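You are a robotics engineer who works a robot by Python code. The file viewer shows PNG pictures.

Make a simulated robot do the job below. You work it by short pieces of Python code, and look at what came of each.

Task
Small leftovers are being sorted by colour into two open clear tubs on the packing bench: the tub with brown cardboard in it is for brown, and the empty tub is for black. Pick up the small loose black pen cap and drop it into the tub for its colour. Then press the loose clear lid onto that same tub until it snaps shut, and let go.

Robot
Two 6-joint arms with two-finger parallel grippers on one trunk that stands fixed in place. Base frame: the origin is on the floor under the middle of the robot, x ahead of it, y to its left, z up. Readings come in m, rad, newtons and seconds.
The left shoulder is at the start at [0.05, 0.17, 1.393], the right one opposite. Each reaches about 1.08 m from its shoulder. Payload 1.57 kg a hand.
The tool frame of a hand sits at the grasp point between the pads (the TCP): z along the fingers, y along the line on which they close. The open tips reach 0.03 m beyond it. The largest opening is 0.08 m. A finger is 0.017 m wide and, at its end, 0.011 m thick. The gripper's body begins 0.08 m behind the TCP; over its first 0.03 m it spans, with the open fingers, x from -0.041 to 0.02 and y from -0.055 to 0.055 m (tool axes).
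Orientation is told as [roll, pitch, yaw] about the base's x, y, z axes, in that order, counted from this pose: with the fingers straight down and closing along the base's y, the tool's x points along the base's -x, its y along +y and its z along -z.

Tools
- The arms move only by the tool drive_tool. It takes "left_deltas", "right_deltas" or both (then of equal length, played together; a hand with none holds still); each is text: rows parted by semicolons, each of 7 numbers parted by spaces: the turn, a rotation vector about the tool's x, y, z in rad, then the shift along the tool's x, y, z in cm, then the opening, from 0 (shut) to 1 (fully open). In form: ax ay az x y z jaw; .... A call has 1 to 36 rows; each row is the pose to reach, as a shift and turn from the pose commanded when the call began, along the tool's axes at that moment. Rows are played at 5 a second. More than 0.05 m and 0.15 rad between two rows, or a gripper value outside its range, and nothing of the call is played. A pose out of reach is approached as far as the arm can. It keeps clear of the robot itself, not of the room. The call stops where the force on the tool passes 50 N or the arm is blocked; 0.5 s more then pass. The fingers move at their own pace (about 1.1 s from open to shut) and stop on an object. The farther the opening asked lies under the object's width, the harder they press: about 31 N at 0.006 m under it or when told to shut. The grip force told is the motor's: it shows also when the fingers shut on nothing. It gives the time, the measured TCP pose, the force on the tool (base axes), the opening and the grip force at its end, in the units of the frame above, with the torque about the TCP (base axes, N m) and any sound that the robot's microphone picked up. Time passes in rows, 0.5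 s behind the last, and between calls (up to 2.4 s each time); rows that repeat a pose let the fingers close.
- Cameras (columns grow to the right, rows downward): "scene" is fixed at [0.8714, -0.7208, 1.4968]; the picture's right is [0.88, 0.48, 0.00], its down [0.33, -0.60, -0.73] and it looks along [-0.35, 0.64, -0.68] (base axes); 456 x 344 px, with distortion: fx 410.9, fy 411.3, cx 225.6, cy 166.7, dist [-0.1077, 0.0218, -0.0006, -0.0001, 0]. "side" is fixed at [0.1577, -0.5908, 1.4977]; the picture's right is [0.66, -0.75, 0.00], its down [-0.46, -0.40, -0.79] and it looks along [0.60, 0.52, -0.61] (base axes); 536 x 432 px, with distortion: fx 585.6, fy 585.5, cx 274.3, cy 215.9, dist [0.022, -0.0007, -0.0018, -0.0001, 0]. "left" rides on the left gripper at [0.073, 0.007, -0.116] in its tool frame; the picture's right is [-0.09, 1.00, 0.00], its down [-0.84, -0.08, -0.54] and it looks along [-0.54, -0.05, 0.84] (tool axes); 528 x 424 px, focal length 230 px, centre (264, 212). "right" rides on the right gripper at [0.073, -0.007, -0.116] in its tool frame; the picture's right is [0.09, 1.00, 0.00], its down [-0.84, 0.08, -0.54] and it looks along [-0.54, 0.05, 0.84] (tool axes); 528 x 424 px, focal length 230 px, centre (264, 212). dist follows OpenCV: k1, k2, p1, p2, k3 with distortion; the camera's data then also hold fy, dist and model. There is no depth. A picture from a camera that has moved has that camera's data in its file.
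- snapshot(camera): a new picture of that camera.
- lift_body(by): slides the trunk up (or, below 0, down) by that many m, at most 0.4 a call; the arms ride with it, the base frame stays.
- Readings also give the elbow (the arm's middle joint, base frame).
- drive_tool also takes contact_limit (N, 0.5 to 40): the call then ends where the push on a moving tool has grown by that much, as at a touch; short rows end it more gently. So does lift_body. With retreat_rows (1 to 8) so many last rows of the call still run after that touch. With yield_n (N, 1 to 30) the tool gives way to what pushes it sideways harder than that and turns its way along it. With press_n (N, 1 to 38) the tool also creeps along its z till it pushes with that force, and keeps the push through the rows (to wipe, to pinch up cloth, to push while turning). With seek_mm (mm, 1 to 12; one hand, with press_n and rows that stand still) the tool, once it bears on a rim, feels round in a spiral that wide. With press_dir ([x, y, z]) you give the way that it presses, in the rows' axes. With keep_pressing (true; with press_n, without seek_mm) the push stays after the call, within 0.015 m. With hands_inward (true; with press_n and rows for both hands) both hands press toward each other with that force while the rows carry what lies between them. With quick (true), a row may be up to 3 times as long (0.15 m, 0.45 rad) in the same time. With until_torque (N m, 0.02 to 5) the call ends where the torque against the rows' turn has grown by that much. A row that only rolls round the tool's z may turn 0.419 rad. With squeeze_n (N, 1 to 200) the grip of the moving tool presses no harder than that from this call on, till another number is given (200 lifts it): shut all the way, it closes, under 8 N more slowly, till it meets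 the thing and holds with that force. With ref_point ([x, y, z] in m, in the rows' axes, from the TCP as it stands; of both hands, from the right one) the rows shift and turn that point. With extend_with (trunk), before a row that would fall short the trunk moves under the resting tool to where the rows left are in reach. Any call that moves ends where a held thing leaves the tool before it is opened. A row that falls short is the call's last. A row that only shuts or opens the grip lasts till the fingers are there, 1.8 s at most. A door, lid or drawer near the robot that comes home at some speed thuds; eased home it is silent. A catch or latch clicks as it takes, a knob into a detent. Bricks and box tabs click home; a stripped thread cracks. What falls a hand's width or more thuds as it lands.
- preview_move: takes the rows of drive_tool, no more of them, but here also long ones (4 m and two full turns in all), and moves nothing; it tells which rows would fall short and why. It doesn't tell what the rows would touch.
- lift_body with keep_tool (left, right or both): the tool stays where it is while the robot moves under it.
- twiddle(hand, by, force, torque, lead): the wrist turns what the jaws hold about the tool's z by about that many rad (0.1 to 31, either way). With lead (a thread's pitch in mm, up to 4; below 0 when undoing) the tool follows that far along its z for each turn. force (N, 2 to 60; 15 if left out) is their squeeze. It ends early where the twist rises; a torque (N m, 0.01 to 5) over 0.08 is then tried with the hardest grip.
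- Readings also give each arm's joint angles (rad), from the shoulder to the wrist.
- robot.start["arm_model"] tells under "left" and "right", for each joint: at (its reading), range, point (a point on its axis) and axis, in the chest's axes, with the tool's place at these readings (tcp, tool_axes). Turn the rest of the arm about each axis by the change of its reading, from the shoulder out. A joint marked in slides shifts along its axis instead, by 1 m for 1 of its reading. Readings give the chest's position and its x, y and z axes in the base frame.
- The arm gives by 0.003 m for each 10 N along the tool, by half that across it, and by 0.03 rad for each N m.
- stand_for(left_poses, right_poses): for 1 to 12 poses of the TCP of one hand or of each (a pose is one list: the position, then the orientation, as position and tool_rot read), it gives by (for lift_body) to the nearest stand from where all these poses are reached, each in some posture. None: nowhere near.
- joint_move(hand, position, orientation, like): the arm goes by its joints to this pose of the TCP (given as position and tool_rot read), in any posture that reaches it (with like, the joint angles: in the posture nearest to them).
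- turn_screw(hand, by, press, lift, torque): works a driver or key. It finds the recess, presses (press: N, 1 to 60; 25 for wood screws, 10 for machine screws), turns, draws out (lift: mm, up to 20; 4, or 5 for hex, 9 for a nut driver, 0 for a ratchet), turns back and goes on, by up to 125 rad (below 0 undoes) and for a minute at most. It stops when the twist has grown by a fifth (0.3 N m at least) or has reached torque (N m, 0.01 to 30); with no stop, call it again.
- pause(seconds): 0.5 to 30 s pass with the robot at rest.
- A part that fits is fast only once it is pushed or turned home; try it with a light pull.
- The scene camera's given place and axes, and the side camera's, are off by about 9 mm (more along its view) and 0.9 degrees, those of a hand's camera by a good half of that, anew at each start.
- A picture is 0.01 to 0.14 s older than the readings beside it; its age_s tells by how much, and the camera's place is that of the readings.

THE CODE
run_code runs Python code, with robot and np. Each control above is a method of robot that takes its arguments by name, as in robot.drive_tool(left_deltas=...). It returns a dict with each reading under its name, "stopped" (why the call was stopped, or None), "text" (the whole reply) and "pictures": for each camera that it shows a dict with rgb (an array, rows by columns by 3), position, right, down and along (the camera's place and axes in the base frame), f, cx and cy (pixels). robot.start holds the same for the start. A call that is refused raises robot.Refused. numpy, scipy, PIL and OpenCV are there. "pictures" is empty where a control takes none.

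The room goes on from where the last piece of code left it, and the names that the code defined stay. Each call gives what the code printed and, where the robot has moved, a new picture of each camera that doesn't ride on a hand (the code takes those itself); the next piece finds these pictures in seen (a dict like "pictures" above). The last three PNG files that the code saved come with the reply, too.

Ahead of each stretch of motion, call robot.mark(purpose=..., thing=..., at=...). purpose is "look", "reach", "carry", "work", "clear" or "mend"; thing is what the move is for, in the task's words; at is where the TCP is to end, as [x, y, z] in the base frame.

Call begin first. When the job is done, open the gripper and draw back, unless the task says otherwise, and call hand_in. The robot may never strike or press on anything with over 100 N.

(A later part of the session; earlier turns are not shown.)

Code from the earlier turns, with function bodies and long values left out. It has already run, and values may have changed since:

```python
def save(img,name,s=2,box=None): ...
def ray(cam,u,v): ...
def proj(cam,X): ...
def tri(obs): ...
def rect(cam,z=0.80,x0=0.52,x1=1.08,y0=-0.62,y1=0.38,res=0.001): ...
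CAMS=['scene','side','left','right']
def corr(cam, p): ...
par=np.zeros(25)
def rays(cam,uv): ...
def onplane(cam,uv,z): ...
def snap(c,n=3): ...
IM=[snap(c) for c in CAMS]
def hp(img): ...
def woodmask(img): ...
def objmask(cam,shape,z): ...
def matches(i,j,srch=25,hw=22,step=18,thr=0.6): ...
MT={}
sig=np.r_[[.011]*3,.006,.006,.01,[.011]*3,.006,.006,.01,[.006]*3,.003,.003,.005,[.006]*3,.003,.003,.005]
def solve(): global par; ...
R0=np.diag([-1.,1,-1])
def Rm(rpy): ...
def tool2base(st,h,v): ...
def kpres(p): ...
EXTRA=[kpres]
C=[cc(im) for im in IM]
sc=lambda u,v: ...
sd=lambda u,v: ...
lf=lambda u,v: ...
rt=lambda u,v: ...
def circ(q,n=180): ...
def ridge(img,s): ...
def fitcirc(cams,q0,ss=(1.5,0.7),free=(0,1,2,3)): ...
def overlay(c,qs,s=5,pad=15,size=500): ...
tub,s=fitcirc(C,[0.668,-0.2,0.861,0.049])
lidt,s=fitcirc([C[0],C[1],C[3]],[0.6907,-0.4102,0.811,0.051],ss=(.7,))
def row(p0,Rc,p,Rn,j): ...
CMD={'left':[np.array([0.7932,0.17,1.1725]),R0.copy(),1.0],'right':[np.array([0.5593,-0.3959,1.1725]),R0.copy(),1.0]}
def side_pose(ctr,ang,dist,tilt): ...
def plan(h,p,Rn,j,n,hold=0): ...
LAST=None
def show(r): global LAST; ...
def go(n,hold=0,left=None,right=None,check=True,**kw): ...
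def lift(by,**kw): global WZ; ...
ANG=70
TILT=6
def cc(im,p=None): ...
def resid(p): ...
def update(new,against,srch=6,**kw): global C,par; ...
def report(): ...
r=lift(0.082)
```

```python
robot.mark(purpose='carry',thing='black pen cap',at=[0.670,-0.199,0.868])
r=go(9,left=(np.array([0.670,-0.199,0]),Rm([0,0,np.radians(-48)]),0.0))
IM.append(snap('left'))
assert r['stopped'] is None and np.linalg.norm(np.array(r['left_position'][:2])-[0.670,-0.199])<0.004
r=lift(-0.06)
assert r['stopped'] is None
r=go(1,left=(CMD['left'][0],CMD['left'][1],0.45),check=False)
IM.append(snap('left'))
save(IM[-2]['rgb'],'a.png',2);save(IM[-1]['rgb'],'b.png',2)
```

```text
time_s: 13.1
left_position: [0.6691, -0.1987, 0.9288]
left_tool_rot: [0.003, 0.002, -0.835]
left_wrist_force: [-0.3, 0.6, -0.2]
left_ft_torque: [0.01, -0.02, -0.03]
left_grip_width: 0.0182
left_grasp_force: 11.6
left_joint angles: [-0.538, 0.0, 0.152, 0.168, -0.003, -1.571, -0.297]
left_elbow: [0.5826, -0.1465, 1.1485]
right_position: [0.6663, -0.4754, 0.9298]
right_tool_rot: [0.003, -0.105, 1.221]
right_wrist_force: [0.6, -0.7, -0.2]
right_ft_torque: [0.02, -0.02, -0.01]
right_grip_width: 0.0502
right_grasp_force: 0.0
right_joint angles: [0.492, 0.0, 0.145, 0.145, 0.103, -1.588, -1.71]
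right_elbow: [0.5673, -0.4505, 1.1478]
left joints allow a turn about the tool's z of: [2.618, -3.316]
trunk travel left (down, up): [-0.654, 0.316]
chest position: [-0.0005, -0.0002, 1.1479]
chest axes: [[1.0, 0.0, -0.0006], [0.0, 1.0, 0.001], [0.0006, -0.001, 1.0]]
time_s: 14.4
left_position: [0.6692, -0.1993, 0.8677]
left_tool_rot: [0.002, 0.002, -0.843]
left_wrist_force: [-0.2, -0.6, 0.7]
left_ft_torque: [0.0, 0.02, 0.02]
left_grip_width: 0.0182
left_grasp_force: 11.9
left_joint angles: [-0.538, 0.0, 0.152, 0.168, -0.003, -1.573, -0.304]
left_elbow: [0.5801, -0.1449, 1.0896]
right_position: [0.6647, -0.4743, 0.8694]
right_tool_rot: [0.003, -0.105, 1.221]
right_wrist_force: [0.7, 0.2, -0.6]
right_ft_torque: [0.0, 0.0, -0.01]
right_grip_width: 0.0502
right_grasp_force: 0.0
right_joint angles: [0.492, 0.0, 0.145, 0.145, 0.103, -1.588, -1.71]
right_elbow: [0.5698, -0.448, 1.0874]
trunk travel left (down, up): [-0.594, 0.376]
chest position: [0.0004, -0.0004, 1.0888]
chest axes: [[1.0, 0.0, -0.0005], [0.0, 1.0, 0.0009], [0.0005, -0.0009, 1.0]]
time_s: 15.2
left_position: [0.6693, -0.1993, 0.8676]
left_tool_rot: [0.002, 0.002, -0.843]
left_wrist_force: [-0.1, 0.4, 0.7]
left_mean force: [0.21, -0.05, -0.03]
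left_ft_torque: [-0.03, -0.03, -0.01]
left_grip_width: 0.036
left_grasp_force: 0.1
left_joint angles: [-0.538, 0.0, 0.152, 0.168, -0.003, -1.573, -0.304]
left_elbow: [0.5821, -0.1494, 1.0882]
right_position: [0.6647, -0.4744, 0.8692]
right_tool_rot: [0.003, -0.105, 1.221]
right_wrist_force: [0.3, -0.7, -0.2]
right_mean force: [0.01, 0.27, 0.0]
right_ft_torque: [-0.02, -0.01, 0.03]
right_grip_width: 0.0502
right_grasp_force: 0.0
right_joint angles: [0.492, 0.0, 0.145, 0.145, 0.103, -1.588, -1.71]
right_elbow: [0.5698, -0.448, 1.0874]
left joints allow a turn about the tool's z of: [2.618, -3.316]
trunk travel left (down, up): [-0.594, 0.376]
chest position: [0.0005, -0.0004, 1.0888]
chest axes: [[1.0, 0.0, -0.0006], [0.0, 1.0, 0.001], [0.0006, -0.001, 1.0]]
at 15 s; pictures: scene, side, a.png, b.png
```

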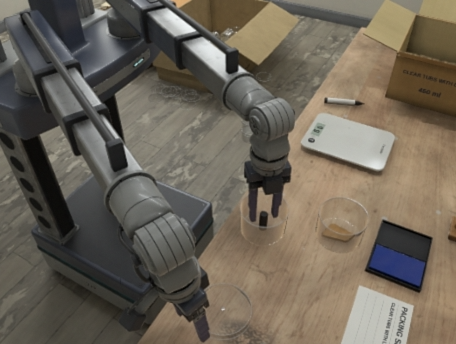

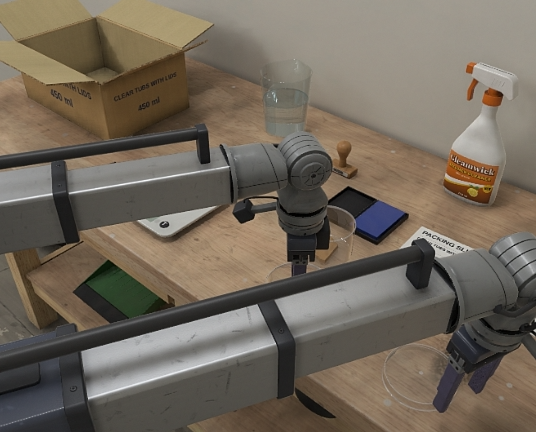

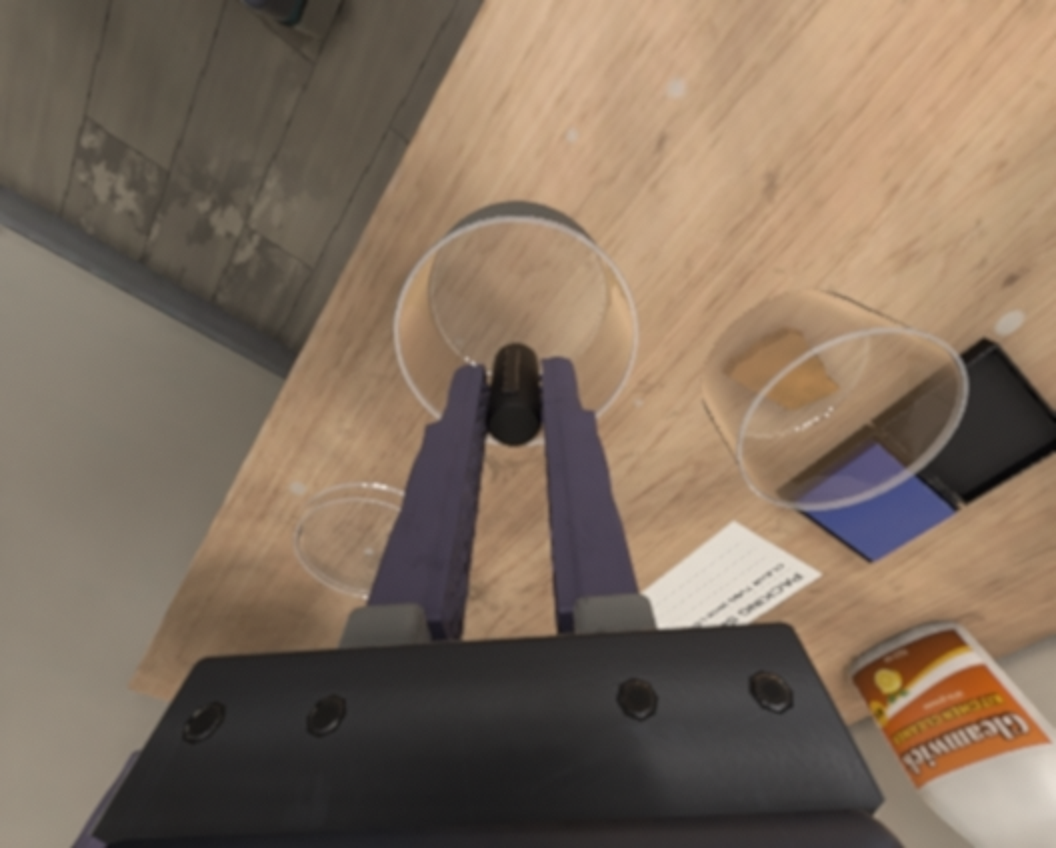

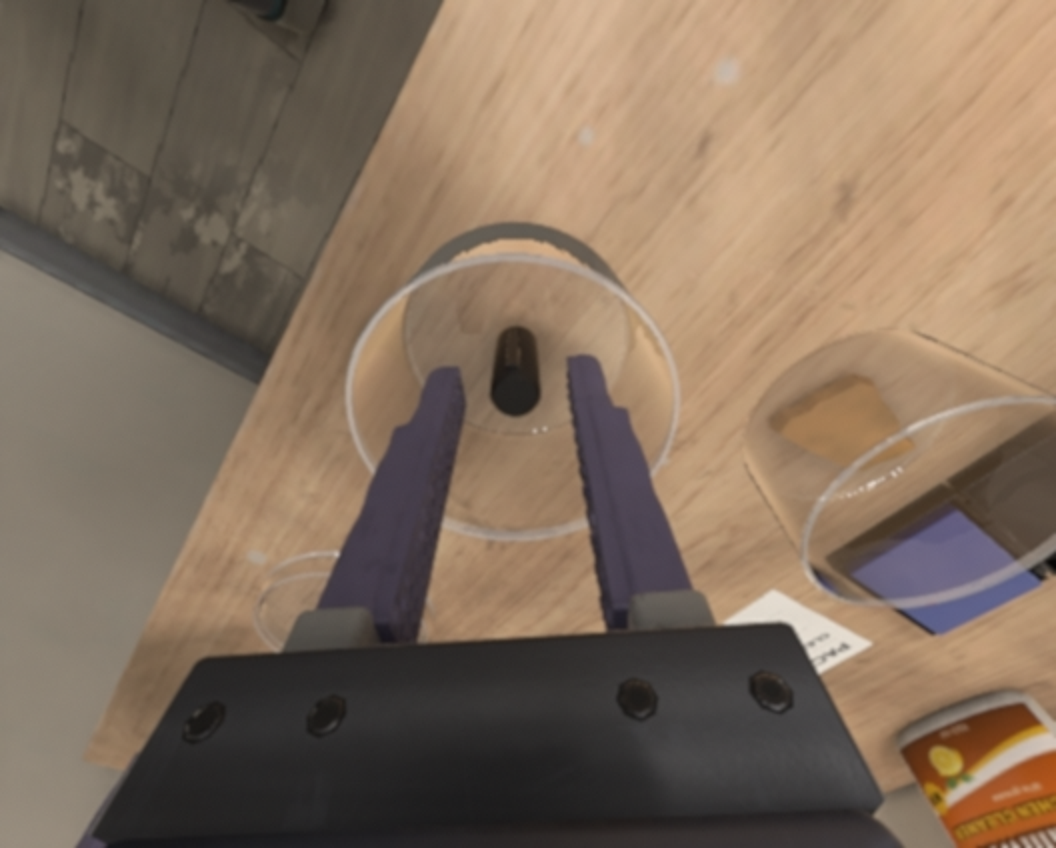

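```python
import time;t=time.time()
update([6,7,8,9,10,11],[1,3,4,5],step=24)
print(time.time()-t)
report()
tub,s=fitcirc([C[i] for i in(1,3,4,6,8,10,11)],tub,ss=(1.2,));print('tub',tub,s)
lidt,s=fitcirc([C[i] for i in(1,3,4,7,9,10)],lidt,ss=(.7,));print('lid top',lidt,s)
lidb,s=fitcirc([C[i] for i in(1,3,4,7,9,10)],[lidt[0],lidt[1],0.799,0.052],ss=(.7,),free=(2,3));print('lid bot',lidb,s)
print(tri([sc(212,637),sd(764,731),rt(194,224),(C[7],504/2-.5,498/2-.5),(C[9],508/2-.5,395/2-.5)]))
save(np.vstack([np.hstack([overlay(C[i],[tub]) for i in(8,10,11)]),np.hstack([overlay(C[i],[lidt,lidb]) for i in(1,7,9)])]),'a.png',1)
save(IM[7]['rgb'],'b.png',8,(190,175,320,295))
```

```text
[[ 6.8 -3.5  1.8 -1.7  8.5  0.4]
 [-1.7 -2.9 -6.5  7.   2.7  1.5]
 [ 1.2  5.2  4.6  3.7 -0.6 -1. ]
 [ 0.4 10.3  8.7  3.4 -1.8 -3.6]] 0.7990475195888707 0.00046926588197051313
{(0, 1): (189, 0.17), (0, 2): (126, 0.2), (0, 3): (174, 0.26), (1, 2): (191, 0.2), (1, 3): (292, 0.23), (2, 3): (196, 0.32), (0, 4): (154, 0.24), (1, 4): (264, 0.24), (2, 4): (219, 0.25), (3, 4): (319, 0.35), (0, 5): (144, 0.33), (1, 5): (216, 0.28), (2, 5): (183, 0.49), (3, 5): (271, 0.29), (4, 5): (325, 0.41), (1, 6): (32, 0.22), (3, 6): (30, 0.2), (4, 6): (35, 0.26), (5, 6): (19, 0.44), (1, 7): (22, 0.26), (3, 7): (27, 0.34), (4, 7): (33, 0.48), (5, 7): (39, 0.24), (1, 8): (111, 0.19), (3, 8): (122, 0.27), (4, 8): (129, 0.22), (5, 8): (94, 0.47), (1, 9): (39, 0.15), (3, 9): (52, 0.4), (4, 9): (62, 0.5), (5, 9): (91, 0.2), (1, 10): (4, 0.19), (3, 10): (17, 0.44), (4, 10): (9, 0.41), (5, 10): (8, 0.5)}
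[[ 0.  -1.  -0.8  0.4  1.4  0. ]
 [ 0.9 -0.3  0.4  0.9  0.2 -1. ]
 [-0.4  1.3  2.2 -0.4 -0.6 -0.1]
 [-1.9  1.4  0.1  0.6  0.7  1.1]
 [-0.5  0.   0.4  0.1 -0.3 -1. ]
 [ 0.4 -0.4  0.5 -0.4  0.  -0. ]
 [ 0.8  0.9 -0.8  0.3 -0.4  1.3]
 [ 0.6  0.  -0.5 -1.  -0.9 -0.1]
 [ 0.1 -0.9 -0.7 -0.2 -0.1 -0.2]
 [ 0.   0.   0.   0.   0.   0. ]]
3.692354679107666
lid ctr [ 0.69031811 -0.40990318  0.81155519]
cap top [ 0.69889098 -0.07987182  0.84221431]
cap bot [ 0.69948595 -0.08088793  0.80086541]
tub (array([ 0.66973809, -0.19893332,  0.86548606,  0.04947386]), np.float64(26.222089767456055))
tub [ 0.67000142 -0.19936997  0.86473923  0.04933182] 46.220394134521484
lid top [ 0.68970916 -0.40982905  0.81385996  0.05091707] 28.34966278076172
lid bot [ 0.68970916 -0.40982905  0.79780505  0.05179885] 9.277570724487305
(array([ 0.69033269, -0.40986521,  0.81194744]), [array([ 0.3, -0.4]), array([0.2, 0.1]), array([-0.1, -0. ]), array([ 0.2, -0.3]), array([ 0. , -0.2])])
at 15 s; pictures: a.png, b.png
```

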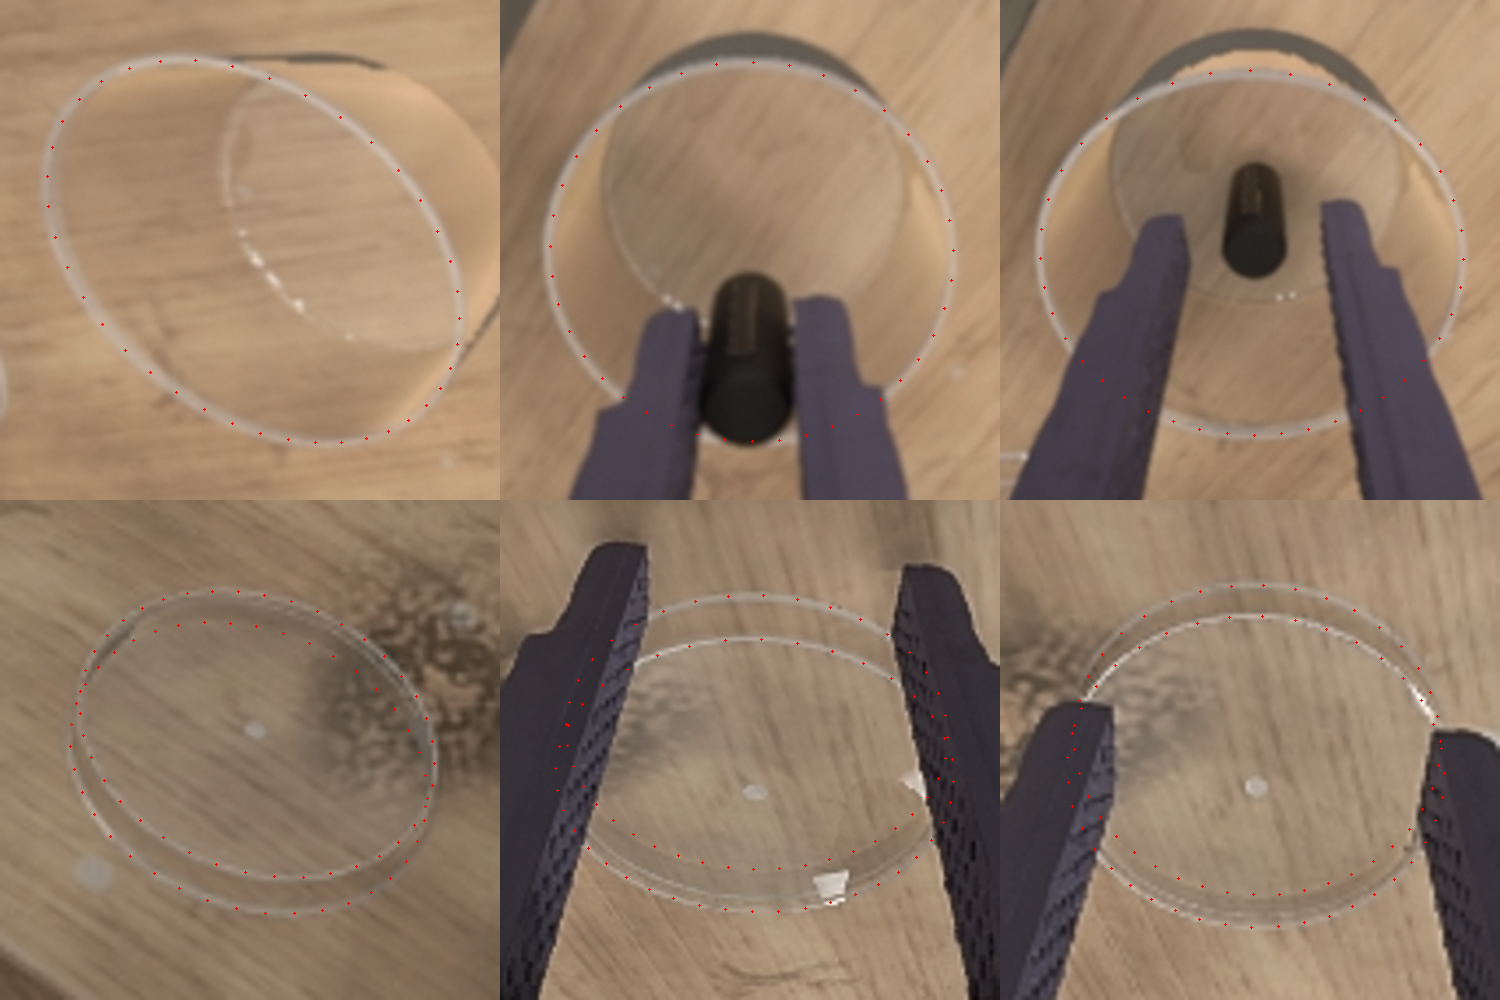

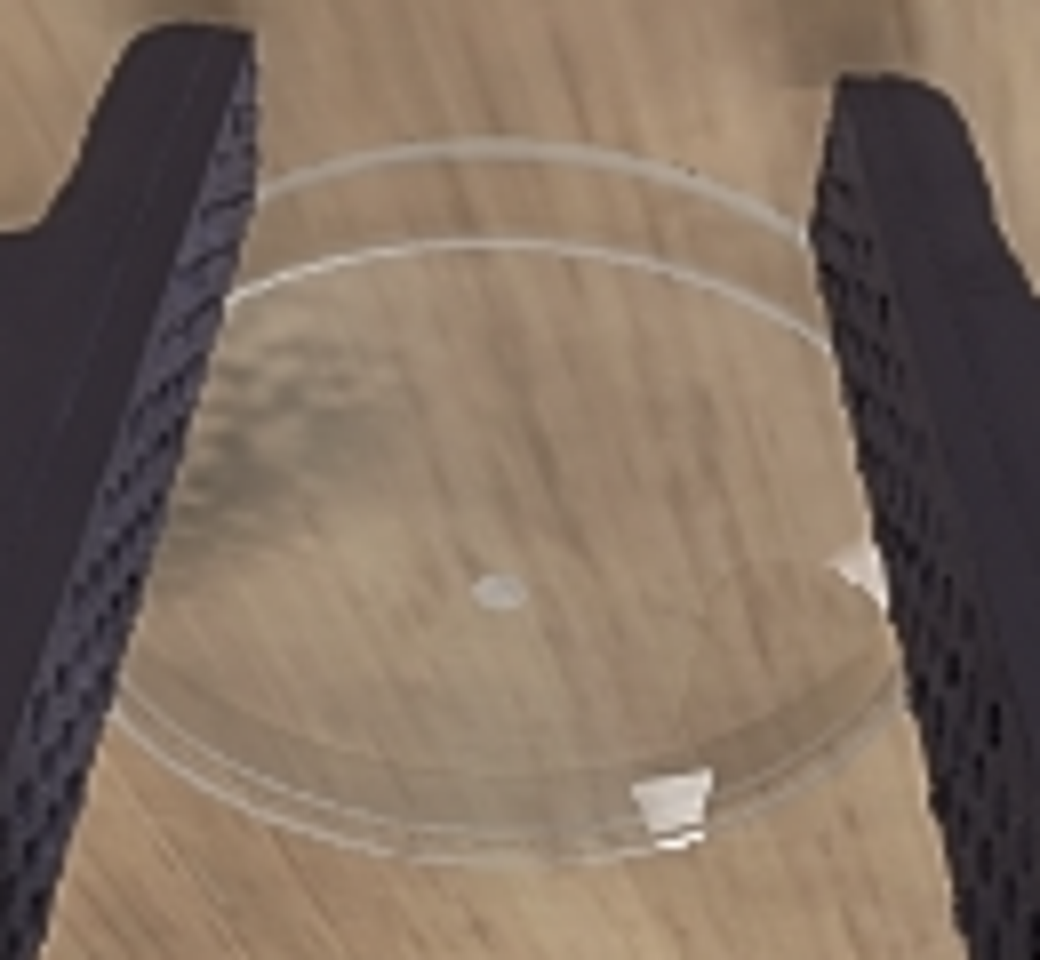

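```python
def brief(r):
    global LAST
    LAST=r
    skip=('elbow','joint','chest axes','trunk travel')
    print('\n'.join(l for l in r['text'].split('\n') if not any(s in l.split(':')[0] for s in skip)));print('stopped:',r['stopped'],'\n')
show=brief
lid=np.array([0.690,-0.4098])
robot.mark(purpose='clear',thing='black pen cap',at=[0.670,-0.199,0.910])
r=lift(0.042)
pl,Rl=side_pose(lid,ANG,0.053,TILT);pr,Rr=side_pose(lid,ANG+180,0.053,TILT)
robot.mark(purpose='reach',thing='clear lid',at=[pl[0],pl[1],0.834])
r=go(12,left=(pl+[.0007,0,0],Rl,0.625),right=(pr+[.001,0,0],Rr,0.625),squeeze_n=200)
assert r['stopped'] is None
zz=(r['left_position'][2]+r['right_position'][2])/2
assert np.linalg.norm(np.array(r['left_position'][:2])-pl[:2])<0.003 and abs(r['left_position'][2]-zz)<0.002
r=lift(0.834-CMD['left'][0][2])
for c in ['left','right']: IM.append(snap(c))
save(IM[-2]['rgb'],'a.png',2);save(IM[-1]['rgb'],'b.png',2)
print(pl,pr)
```

```text
time_s: 16.4
left_position: [0.6698, -0.1989, 0.9105]
left_tool_rot: [0.002, 0.002, -0.843]
left_wrist_force: [0.1, -0.3, 0.3]
left_ft_torque: [0.03, -0.03, -0.02]
left_grip_width: 0.036
left_grasp_force: 0.0
right_position: [0.6668, -0.4755, 0.9101]
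right_tool_rot: [0.003, -0.105, 1.221]
right_wrist_force: [0.6, 0.3, 0.2]
right_ft_torque: [-0.04, 0.02, -0.01]
right_grip_width: 0.0502
right_grasp_force: 0.1
chest position: [0.0007, -0.0013, 1.13]
stopped: None 

time_s: 19.1
left_position: [0.7121, -0.3485, 0.9102]
left_tool_rot: [-0.002, -0.103, -1.918]
left_wrist_force: [-0.9, 0.0, -0.4]
left_ft_torque: [0.0, -0.03, -0.01]
left_grip_width: 0.05
left_grasp_force: 0.1
right_position: [0.6688, -0.4716, 0.91]
right_tool_rot: [0.003, -0.106, 1.221]
right_wrist_force: [0.4, 0.1, 0.0]
right_ft_torque: [-0.01, 0.01, 0.02]
right_grip_width: 0.0502
right_grasp_force: 0.0
chest position: [0.0007, -0.0015, 1.1301]
stopped: None 

time_s: 20.6
left_position: [0.7136, -0.349, 0.8311]
left_tool_rot: [0.001, -0.105, -1.916]
left_wrist_force: [0.7, -1.4, 0.6]
left_ft_torque: [0.01, 0.03, 0.0]
left_grip_width: 0.05
left_grasp_force: 0.1
right_position: [0.6696, -0.4709, 0.8327]
right_tool_rot: [0.003, -0.106, 1.221]
right_wrist_force: [-1.0, 0.2, 0.1]
right_ft_torque: [0.01, 0.01, 0.03]
right_grip_width: 0.0502
right_grasp_force: 0.0
chest position: [0.0005, -0.0012, 1.0517]
stopped: None 

[ 0.71209084 -0.34910592  0.91170518] [ 0.66790916 -0.47049408  0.91170518]
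at 21 s; pictures: scene, side, a.png, b.png
```

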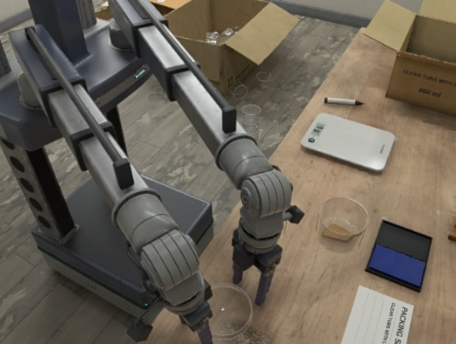

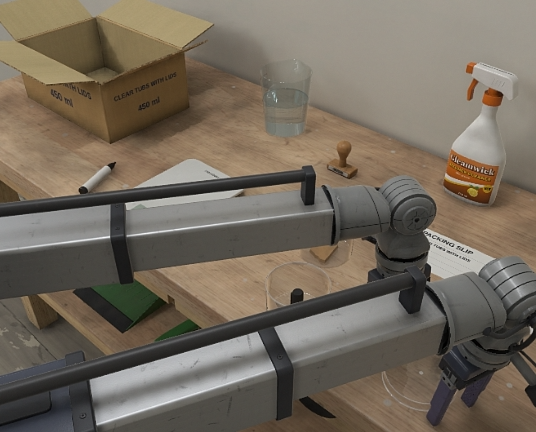

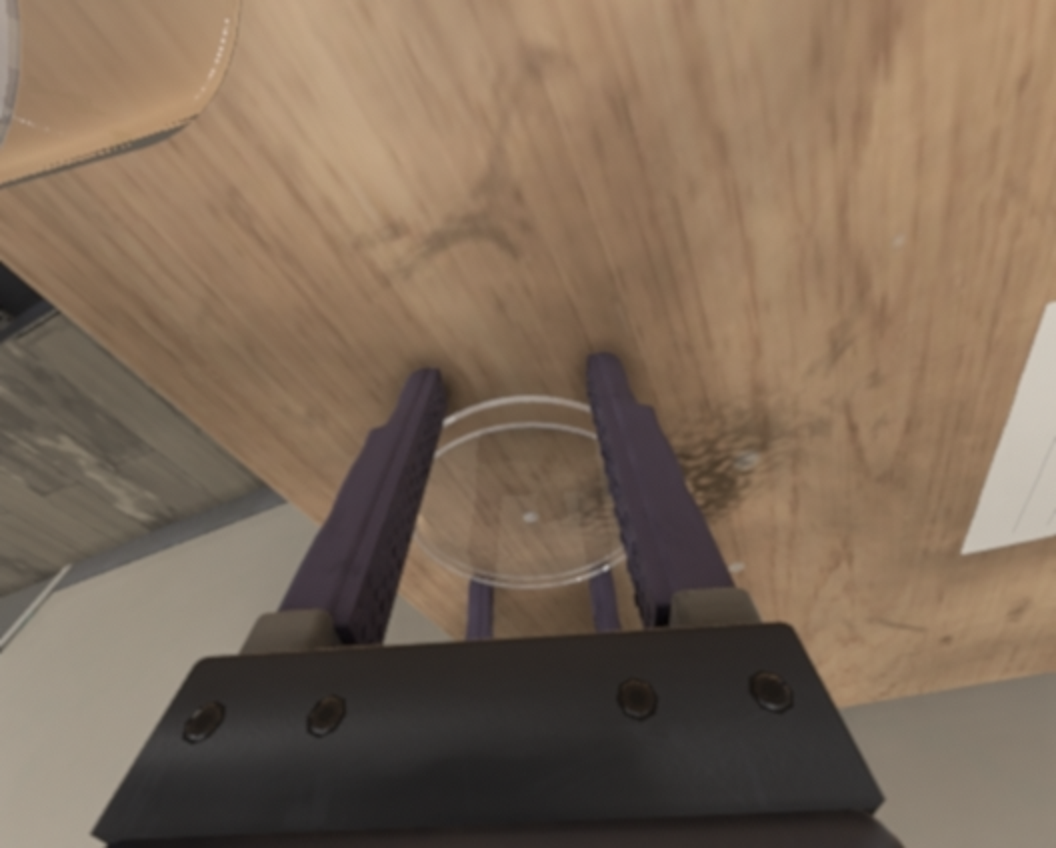

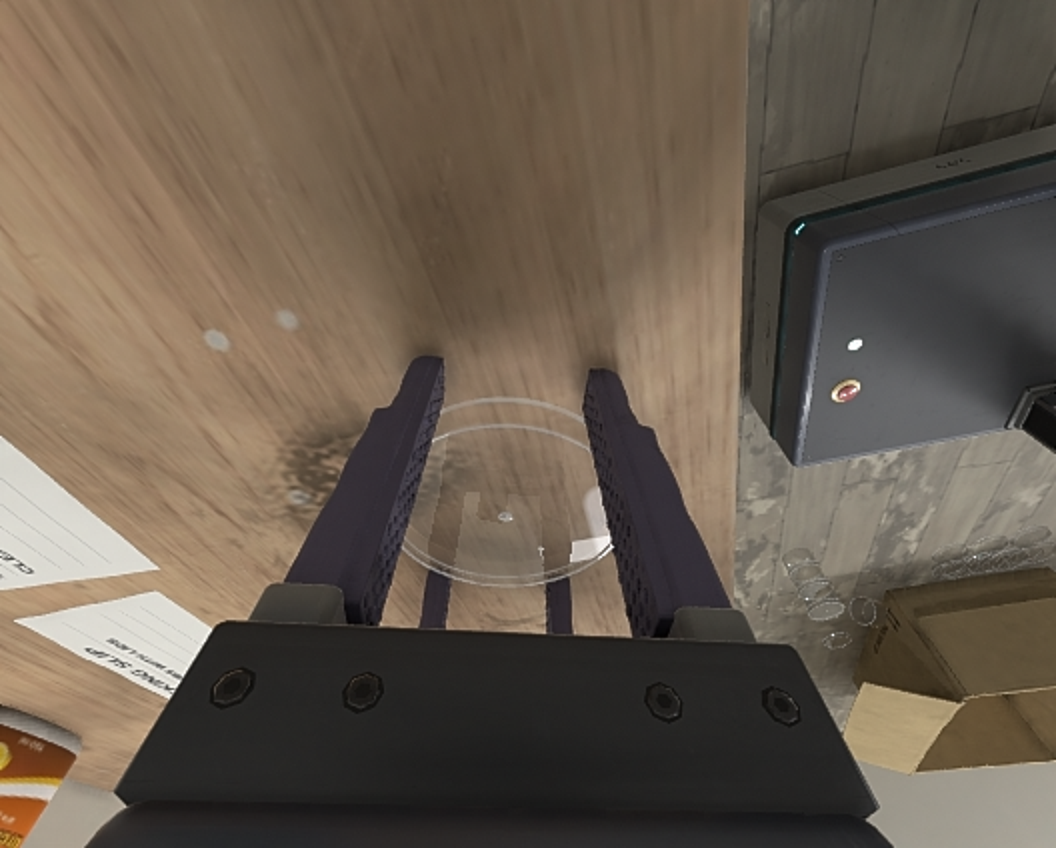

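```python
pr,Rr=CMD['right'][:2]
ref=Rr.T@(np.r_[lid,0.806]-np.array(LAST['right_position']))
print(ref)
pl2,_=side_pose(lid,ANG,0.0456,TILT)
robot.mark(purpose='reach',thing='clear lid',at=[pl2[0],pl2[1],0.832])
still='; '.join(['0 0 0 0 0 0 0.625']*7)
r=robot.drive_tool(left_deltas=still,right_deltas=still,hands_inward=True,press_n=5,ref_point=[float(v) for v in ref])
print(r['text']);LAST=r
A=snap('left');B=snap('right')
save(A['rgb'],'a.png',4,(150,150,380,330));save(B['rgb'],'b.png',4,(150,150,380,330))
```

```text
[-0.06124877  0.0017277   0.03328458]
time_s: 22.3
left_position: [0.7099, -0.3549, 0.8329]
left_tool_rot: [0.0, -0.097, -1.916]
left_wrist_force: [1.9, 3.2, 1.1]
left_mean force: [0.69, 1.91, 0.19]
left_ft_torque: [0.07, -0.09, 0.01]
left_grip_width: 0.0503
left_grasp_force: 0.6
left_joint angles: [-0.648, 0.0, 0.209, 0.225, 0.093, -1.539, -1.269]
left_elbow: [0.639, -0.2736, 1.0523]
right_position: [0.6716, -0.4639, 0.8322]
right_tool_rot: [0.005, -0.1, 1.219]
right_wrist_force: [-1.1, -5.4, 2.2]
right_mean force: [-0.73, -2.32, 0.35]
right_ft_torque: [-0.11, 0.03, 0.01]
right_grip_width: 0.0504
right_grasp_force: 0.4
right_joint angles: [0.473, 0.0, 0.145, 0.145, 0.096, -1.585, -1.689]
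right_elbow: [0.5731, -0.4385, 1.0527]
left joints allow a turn about the tool's z of: [1.745, -4.189]
right joints allow a turn about the tool's z of: [4.712, -1.222]
trunk travel left (down, up): [-0.558, 0.412]
chest position: [0.0004, -0.0012, 1.0517]
chest axes: [[1.0, 0.0, -0.0006], [0.0, 1.0, 0.0011], [0.0006, -0.0011, 1.0]]
at 22 s; pictures: scene, side, a.png, b.png
```

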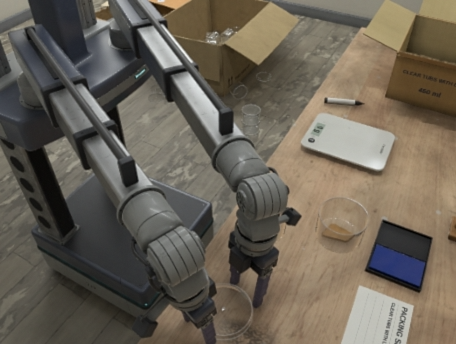

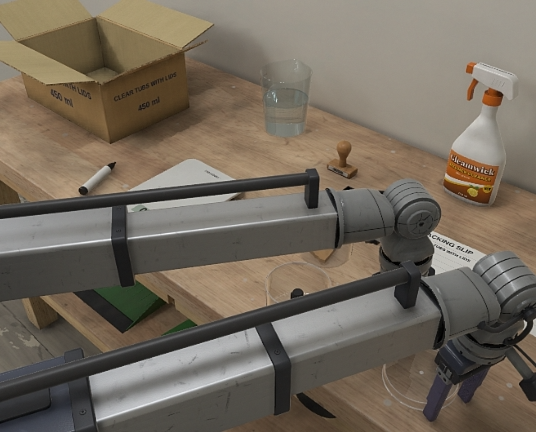

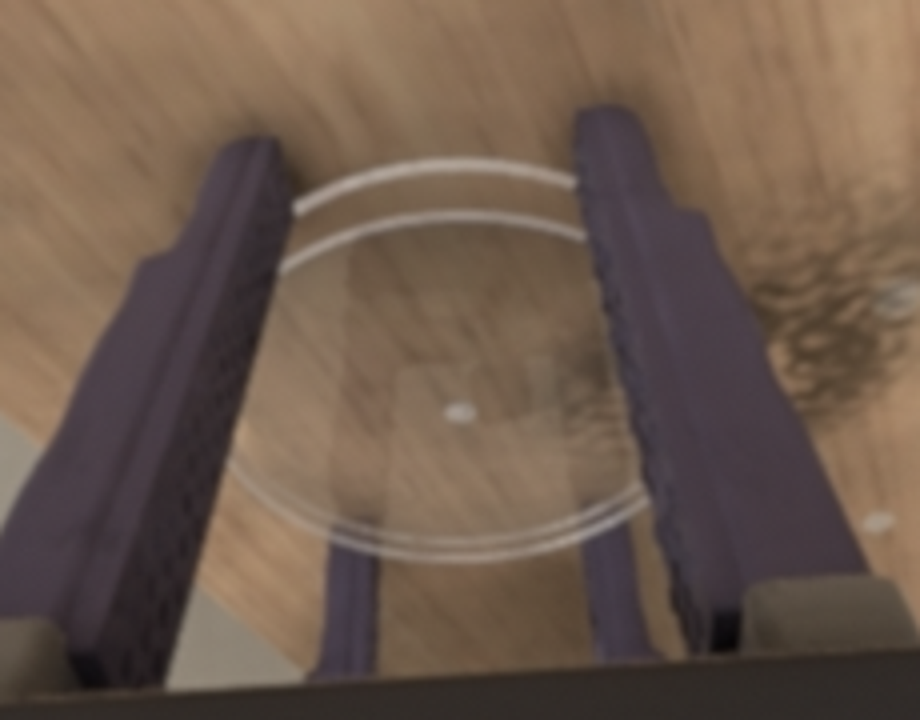

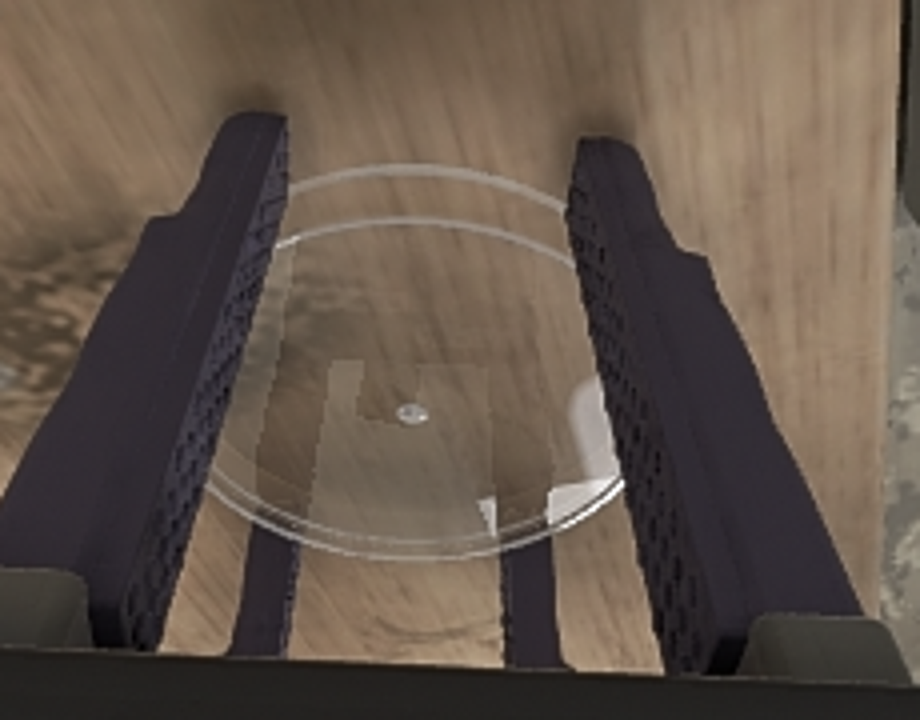

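```python
robot.mark(purpose='carry',thing='clear lid',at=[0.710,-0.355,0.910])
r=lift(0.077)
for c in ['left','right']: IM.append(snap(c))
save(IM[-2]['rgb'],'a.png',4,(150,150,380,330));save(IM[-1]['rgb'],'b.png',4,(150,150,380,330))
def forces(n=8):
    L_=[robot.snapshot(camera='scene') for i in range(n)]
    if 'left_wrist_force' not in L_[0]: return L_[0]['text']
    return {h:np.round(np.mean([l[h+'_wrist_force'] for l in L_],0),2) for h in('left','right')}
print(forces())
```

```text
time_s: 23.8
left_position: [0.711, -0.3556, 0.9099]
left_tool_rot: [0.0, -0.097, -1.915]
left_wrist_force: [2.1, 3.7, 0.2]
left_ft_torque: [0.12, -0.01, 0.03]
left_grip_width: 0.0503
left_grasp_force: 1.2
right_position: [0.6711, -0.4634, 0.9091]
right_tool_rot: [0.005, -0.1, 1.219]
right_wrist_force: [-1.8, -4.8, -0.3]
right_ft_torque: [-0.14, 0.04, 0.03]
right_grip_width: 0.0503
right_grasp_force: 0.6
chest position: [0.0014, -0.0009, 1.1294]
stopped: None 

taken
at 24 s; pictures: scene, side, a.png, b.png
```

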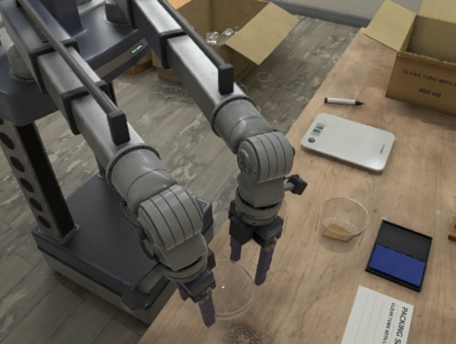

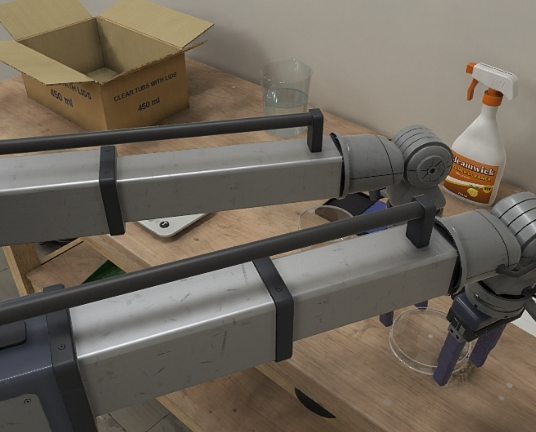

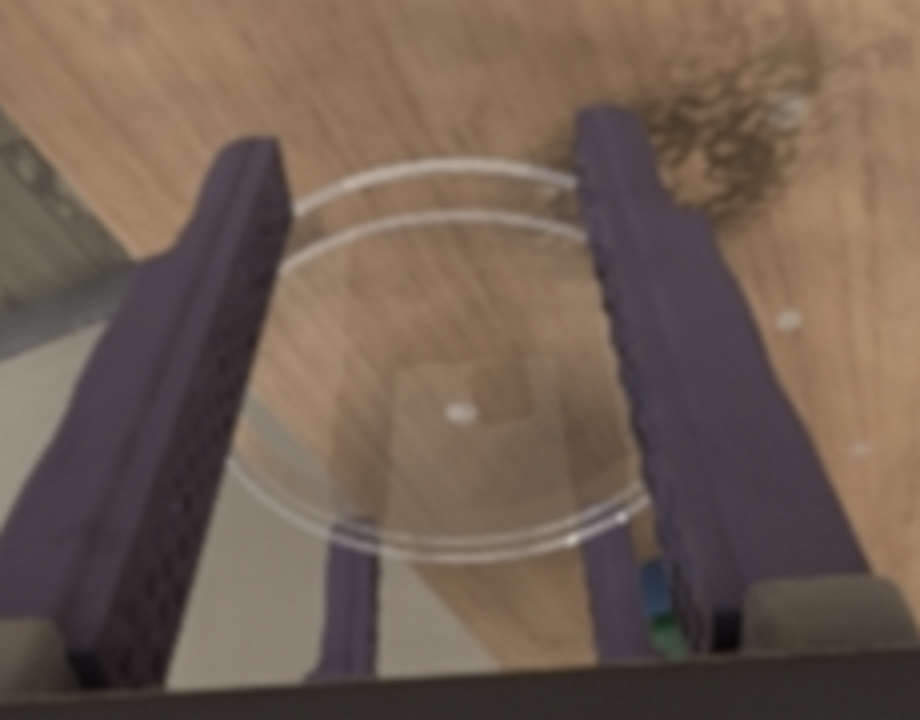

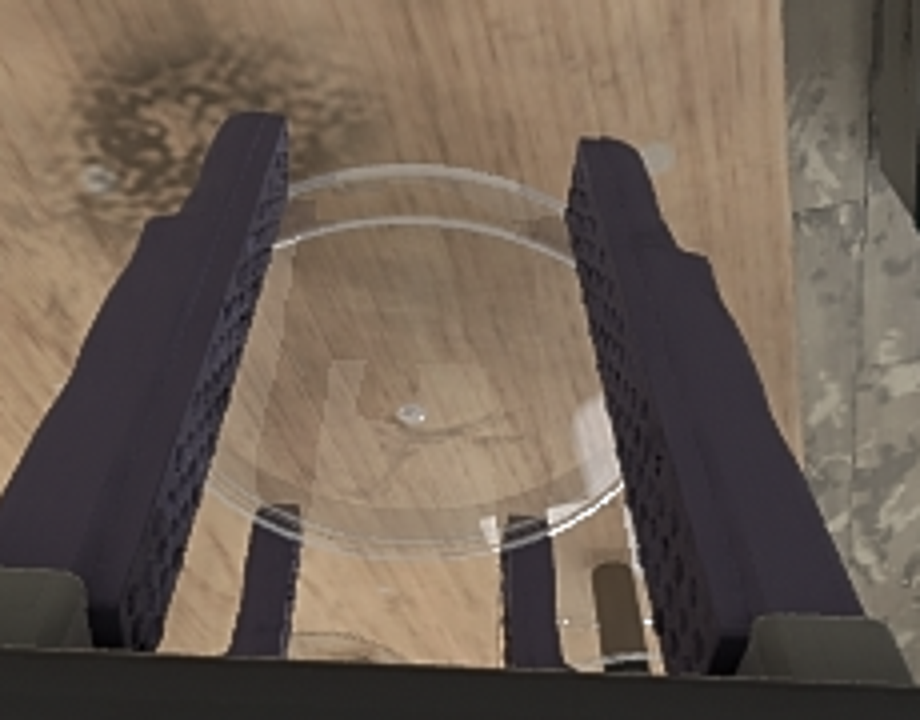

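```python
Cl,Cr=cc(IM[-2]),cc(IM[-1]);Cs=cc(snap('side'));Cc=cc(snap('scene'))
print(tri([(Cl,460/4+149.5,412/4+149.5),(Cr,411/4+149.5,414/4+149.5)]))
q,s=fitcirc([Cl,Cr,Cs,Cc],[0.691,-0.4095,0.891,0.0509],ss=(1,.7));print(q,s)
q2,s=fitcirc([Cl,Cr],q,ss=(.7,));print(q2,s)
q3,s=fitcirc([Cs,Cc],q,ss=(.7,));print(q3,s)
print((np.array(LAST['left_position'])+LAST['right_position'])/2)
D=np.r_[tub[:2]-q[:2],0];print(D)
def shiftrows(h,D,n,j=0.625,hold=0):
    Rc=CMD[h][1];rows=[row(np.zeros(3),Rc,np.array(D)*(lambda t:t*t*(3-2*t))(k/n),Rc,j) for k in range(1,n+1)]
    return '; '.join(rows+[rows[-1]]*hold)
for dz in (-.007,-.006,-.005,-.004,-.003,-.002,0,.002,.003,.004,.005,.006,.007):
    tx=robot.preview_move(left_deltas=shiftrows('left',D+[0,0,dz],1),right_deltas=shiftrows('right',D+[0,0,dz],1))['text']
    print(dz,[l[:10]+l[l.find('short by'):l.find('short by')+32] for l in tx.split('\n')])
```

```text
(array([ 0.69046073, -0.41046047,  0.89028118]), [array([ 0.6, -0.1]), array([0.6, 0.1])])
[ 0.69048719 -0.41032991  0.8913211   0.050941  ] 15.01565933227539
[ 0.69015439 -0.41037622  0.89139517  0.0507669 ] 8.125895500183105
[ 0.69115639 -0.40987318  0.89053165  0.05103835] 7.517395973205566
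[ 0.69105 -0.4095   0.9095 ]
[-0.02048577  0.21095994  0.        ]
-0.007 ['left hand short by 0.128 m and 0.0 rad; no', 'right handshort by 0.128 m and 0.0 rad; no']
-0.006 ['left hand short by 0.117 m and 0.0 rad; no', 'right handshort by 0.117 m and 0.0 rad; no']
-0.005 ['left hand short by 0.106 m and 0.0 rad; no', 'right handshort by 0.106 m and 0.0 rad; no']
-0.004 ['left hand short by 0.085 m and 0.0 rad; no', 'right handshort by 0.085 m and 0.0 rad; no']
-0.003 ['left hand short by 0.043 m and 0.0 rad; no', 'right handshort by 0.043 m and 0.0 rad; no']
-0.002 ['right handshort by 0.011 m and 0.0 rad; no']
0 ['every row h']
0.002 ['every row h']
0.003 ['every row h']
0.004 ['left hand short by 0.085 m and 0.0 rad; no', 'right handshort by 0.085 m and 0.0 rad; no']
0.005 ['left hand short by 0.128 m and 0.0 rad; no', 'right handshort by 0.117 m and 0.0 rad; no']
0.006 ['left hand short by 0.138 m and 0.0 rad; no', 'right handshort by 0.138 m and 0.0 rad; no']
0.007 ['left hand short by 0.148 m and 0.0 rad; no', 'right handshort by 0.148 m and 0.0 rad; no']
at 24 s; pictures: scene, side
```

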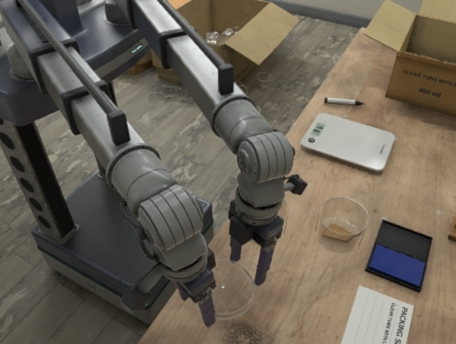

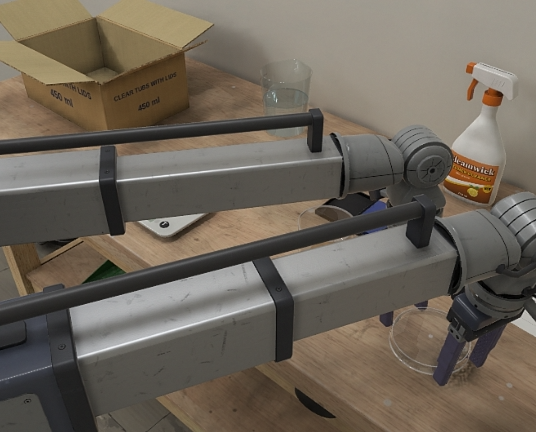

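```python
D=np.array([-0.0206,0.2108,0.0004])
robot.mark(purpose='carry',thing='clear lid',at=[0.690,-0.145,0.910])
r=robot.drive_tool(left_deltas=shiftrows('left',D,16),right_deltas=shiftrows('right',D,16),hands_inward=True,press_n=5)
brief(r)
for c in ['left','right']: IM.append(snap(c))
save(IM[-2]['rgb'],'a.png',5,(150,150,380,330));save(IM[-1]['rgb'],'b.png',5,(150,150,380,330))
```

```text
time_s: 27.6
left_position: [0.6847, -0.1572, 0.9111]
left_tool_rot: [0.0, -0.103, -1.916]
left_wrist_force: [0.4, 0.6, 0.3]
left_ft_torque: [0.01, 0.01, 0.02]
left_grip_width: 0.0503
left_grasp_force: 0.1
right_position: [0.6554, -0.2404, 0.9107]
right_tool_rot: [0.003, -0.104, 1.222]
right_wrist_force: [0.0, -0.8, 0.1]
right_ft_torque: [-0.02, 0.01, 0.02]
right_grip_width: 0.0499
right_grasp_force: 0.1
chest position: [-0.0, -0.0001, 1.1297]
stopped: None
at 28 s; pictures: scene, side, a.png, b.png
```

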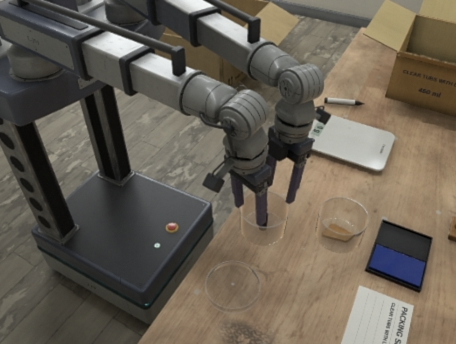

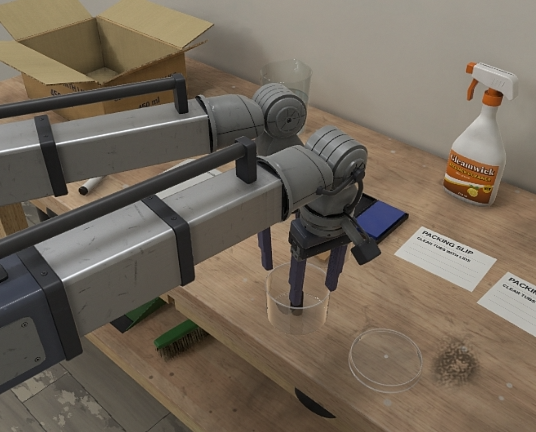

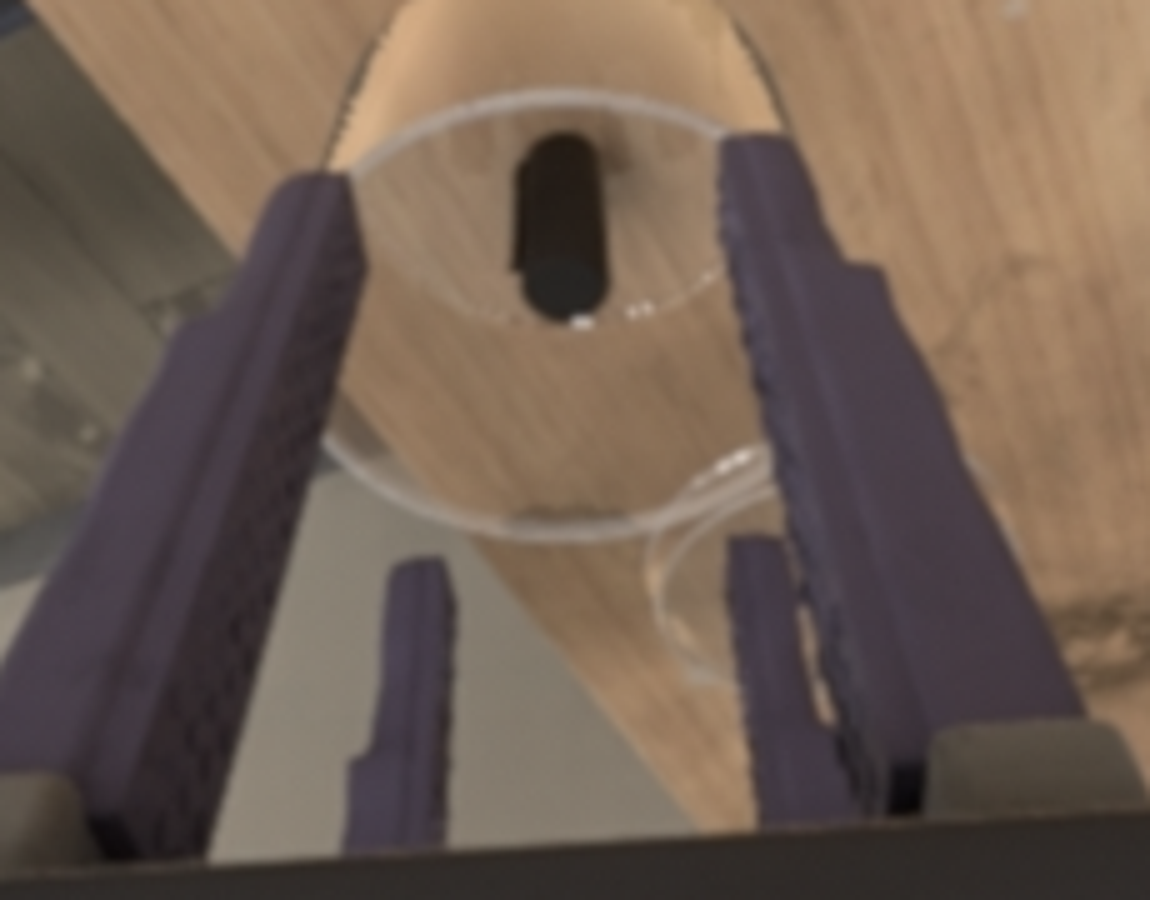

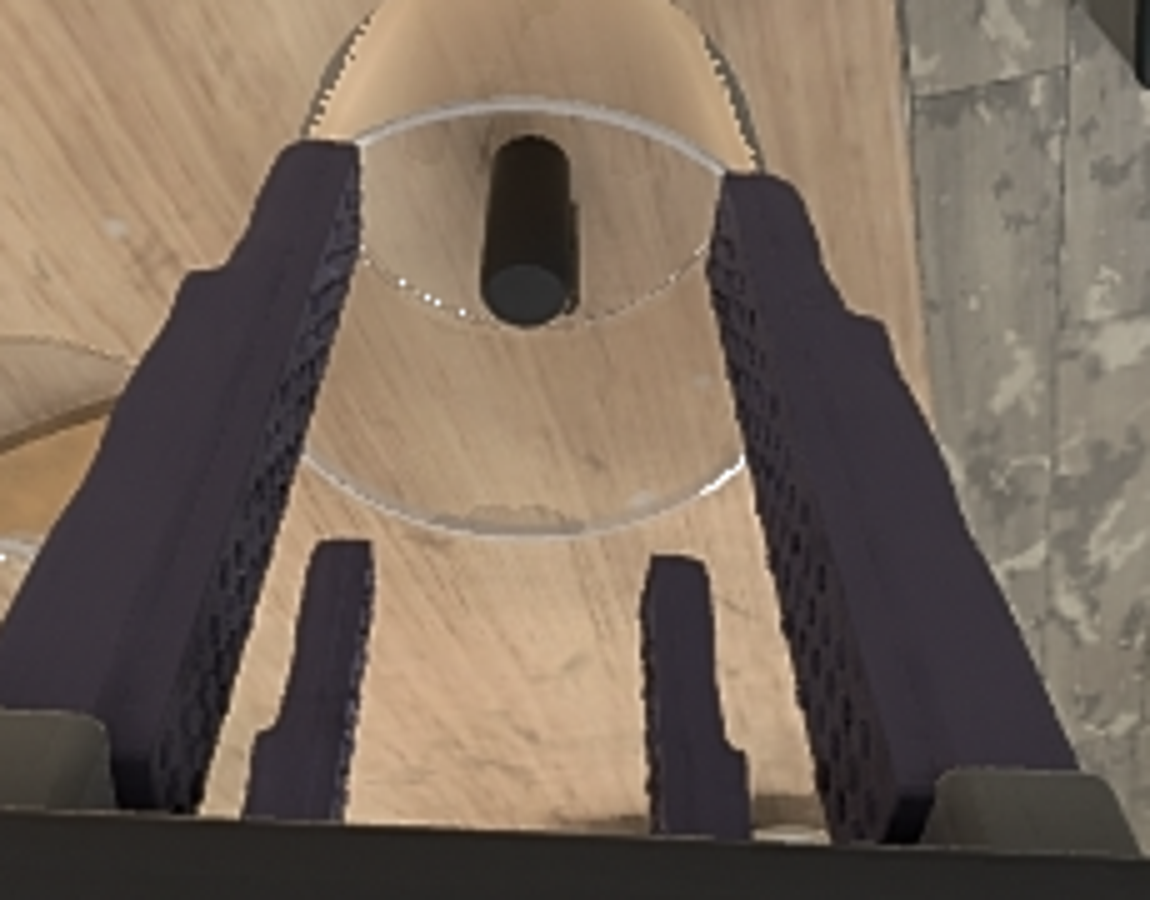

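```python
Cl,Cr=cc(IM[-2]),cc(IM[-1]);Cs=cc(snap('side'));Cc=cc(snap('scene'))
print(tri([(Cs,385.5,355),(Cc,233.5,282)]))
X=tri([(Cs,385.5,355),(Cc,233.5,282)])[0]
q,s=fitcirc([Cs,Cc],[X[0],X[1],0.8138,0.0509],ss=(1,.7));print(q,s)
t2,s=fitcirc([Cl,Cr],tub,ss=(1.2,));print('tub',t2,tub,s)
t3,s=fitcirc([Cs,Cc],tub,ss=(.8,));print('tub',t3,s)
print('old lid, fixed cams',fitcirc([C[0],C[1]],lidt,ss=(.7,)))
save(Cs['rgb'],'a.png',10,(335,315,435,405));save(Cc['rgb'],'b.png',12,(195,250,275,320))
save(np.hstack([overlay(c,[q,[q[0],q[1],0.799,0.052]]) for c in(Cs,Cc,Cl)]),'c.png',1)
print(r['text'])
```

```text
(array([ 0.68219247, -0.35536821,  0.81424665]), [array([-0.6, -0.8]), array([-0.4,  0.6])])
[ 0.68160945 -0.35690247  0.81362487  0.05097658] 10.780179977416992
tub [ 0.66947625 -0.20001928  0.86605155  0.04911836] [ 0.67000142 -0.19936997  0.86473923  0.04933182] 7.779423713684082
tub [ 0.67017074 -0.19884286  0.86388009  0.04932674] 8.536161422729492
old lid, fixed cams (array([ 0.68933438, -0.40975005,  0.81440433,  0.05098   ]), np.float64(9.521852493286133))
time_s: 27.6
left_position: [0.6847, -0.1572, 0.9111]
left_tool_rot: [0.0, -0.103, -1.916]
left_wrist_force: [0.4, 0.6, 0.3]
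left_ft_torque: [0.01, 0.01, 0.02]
left_grip_width: 0.0503
left_grasp_force: 0.1
left_joint angles: [-0.443, 0.0, 0.148, 0.162, 0.103, -1.559, -1.473]
left_elbow: [0.6009, -0.093, 1.1304]
right_position: [0.6554, -0.2404, 0.9107]
right_tool_rot: [0.003, -0.104, 1.222]
right_wrist_force: [0.0, -0.8, 0.1]
right_ft_torque: [-0.02, 0.01, 0.02]
right_grip_width: 0.0499
right_grasp_force: 0.1
right_joint angles: [0.152, 0.0, 0.101, 0.101, 0.103, -1.553, -1.374]
right_elbow: [0.5465, -0.2476, 1.1303]
left joints allow a turn about the tool's z of: [1.396, -4.363]
right joints allow a turn about the tool's z of: [4.363, -1.571]
trunk travel left (down, up): [-0.635, 0.335]
chest position: [-0.0, -0.0001, 1.1297]
chest axes: [[1.0, 0.0, -0.0006], [0.0, 1.0, 0.0006], [0.0006, -0.0006, 1.0]]
at 28 s; pictures: a.png, b.png, c.png
```

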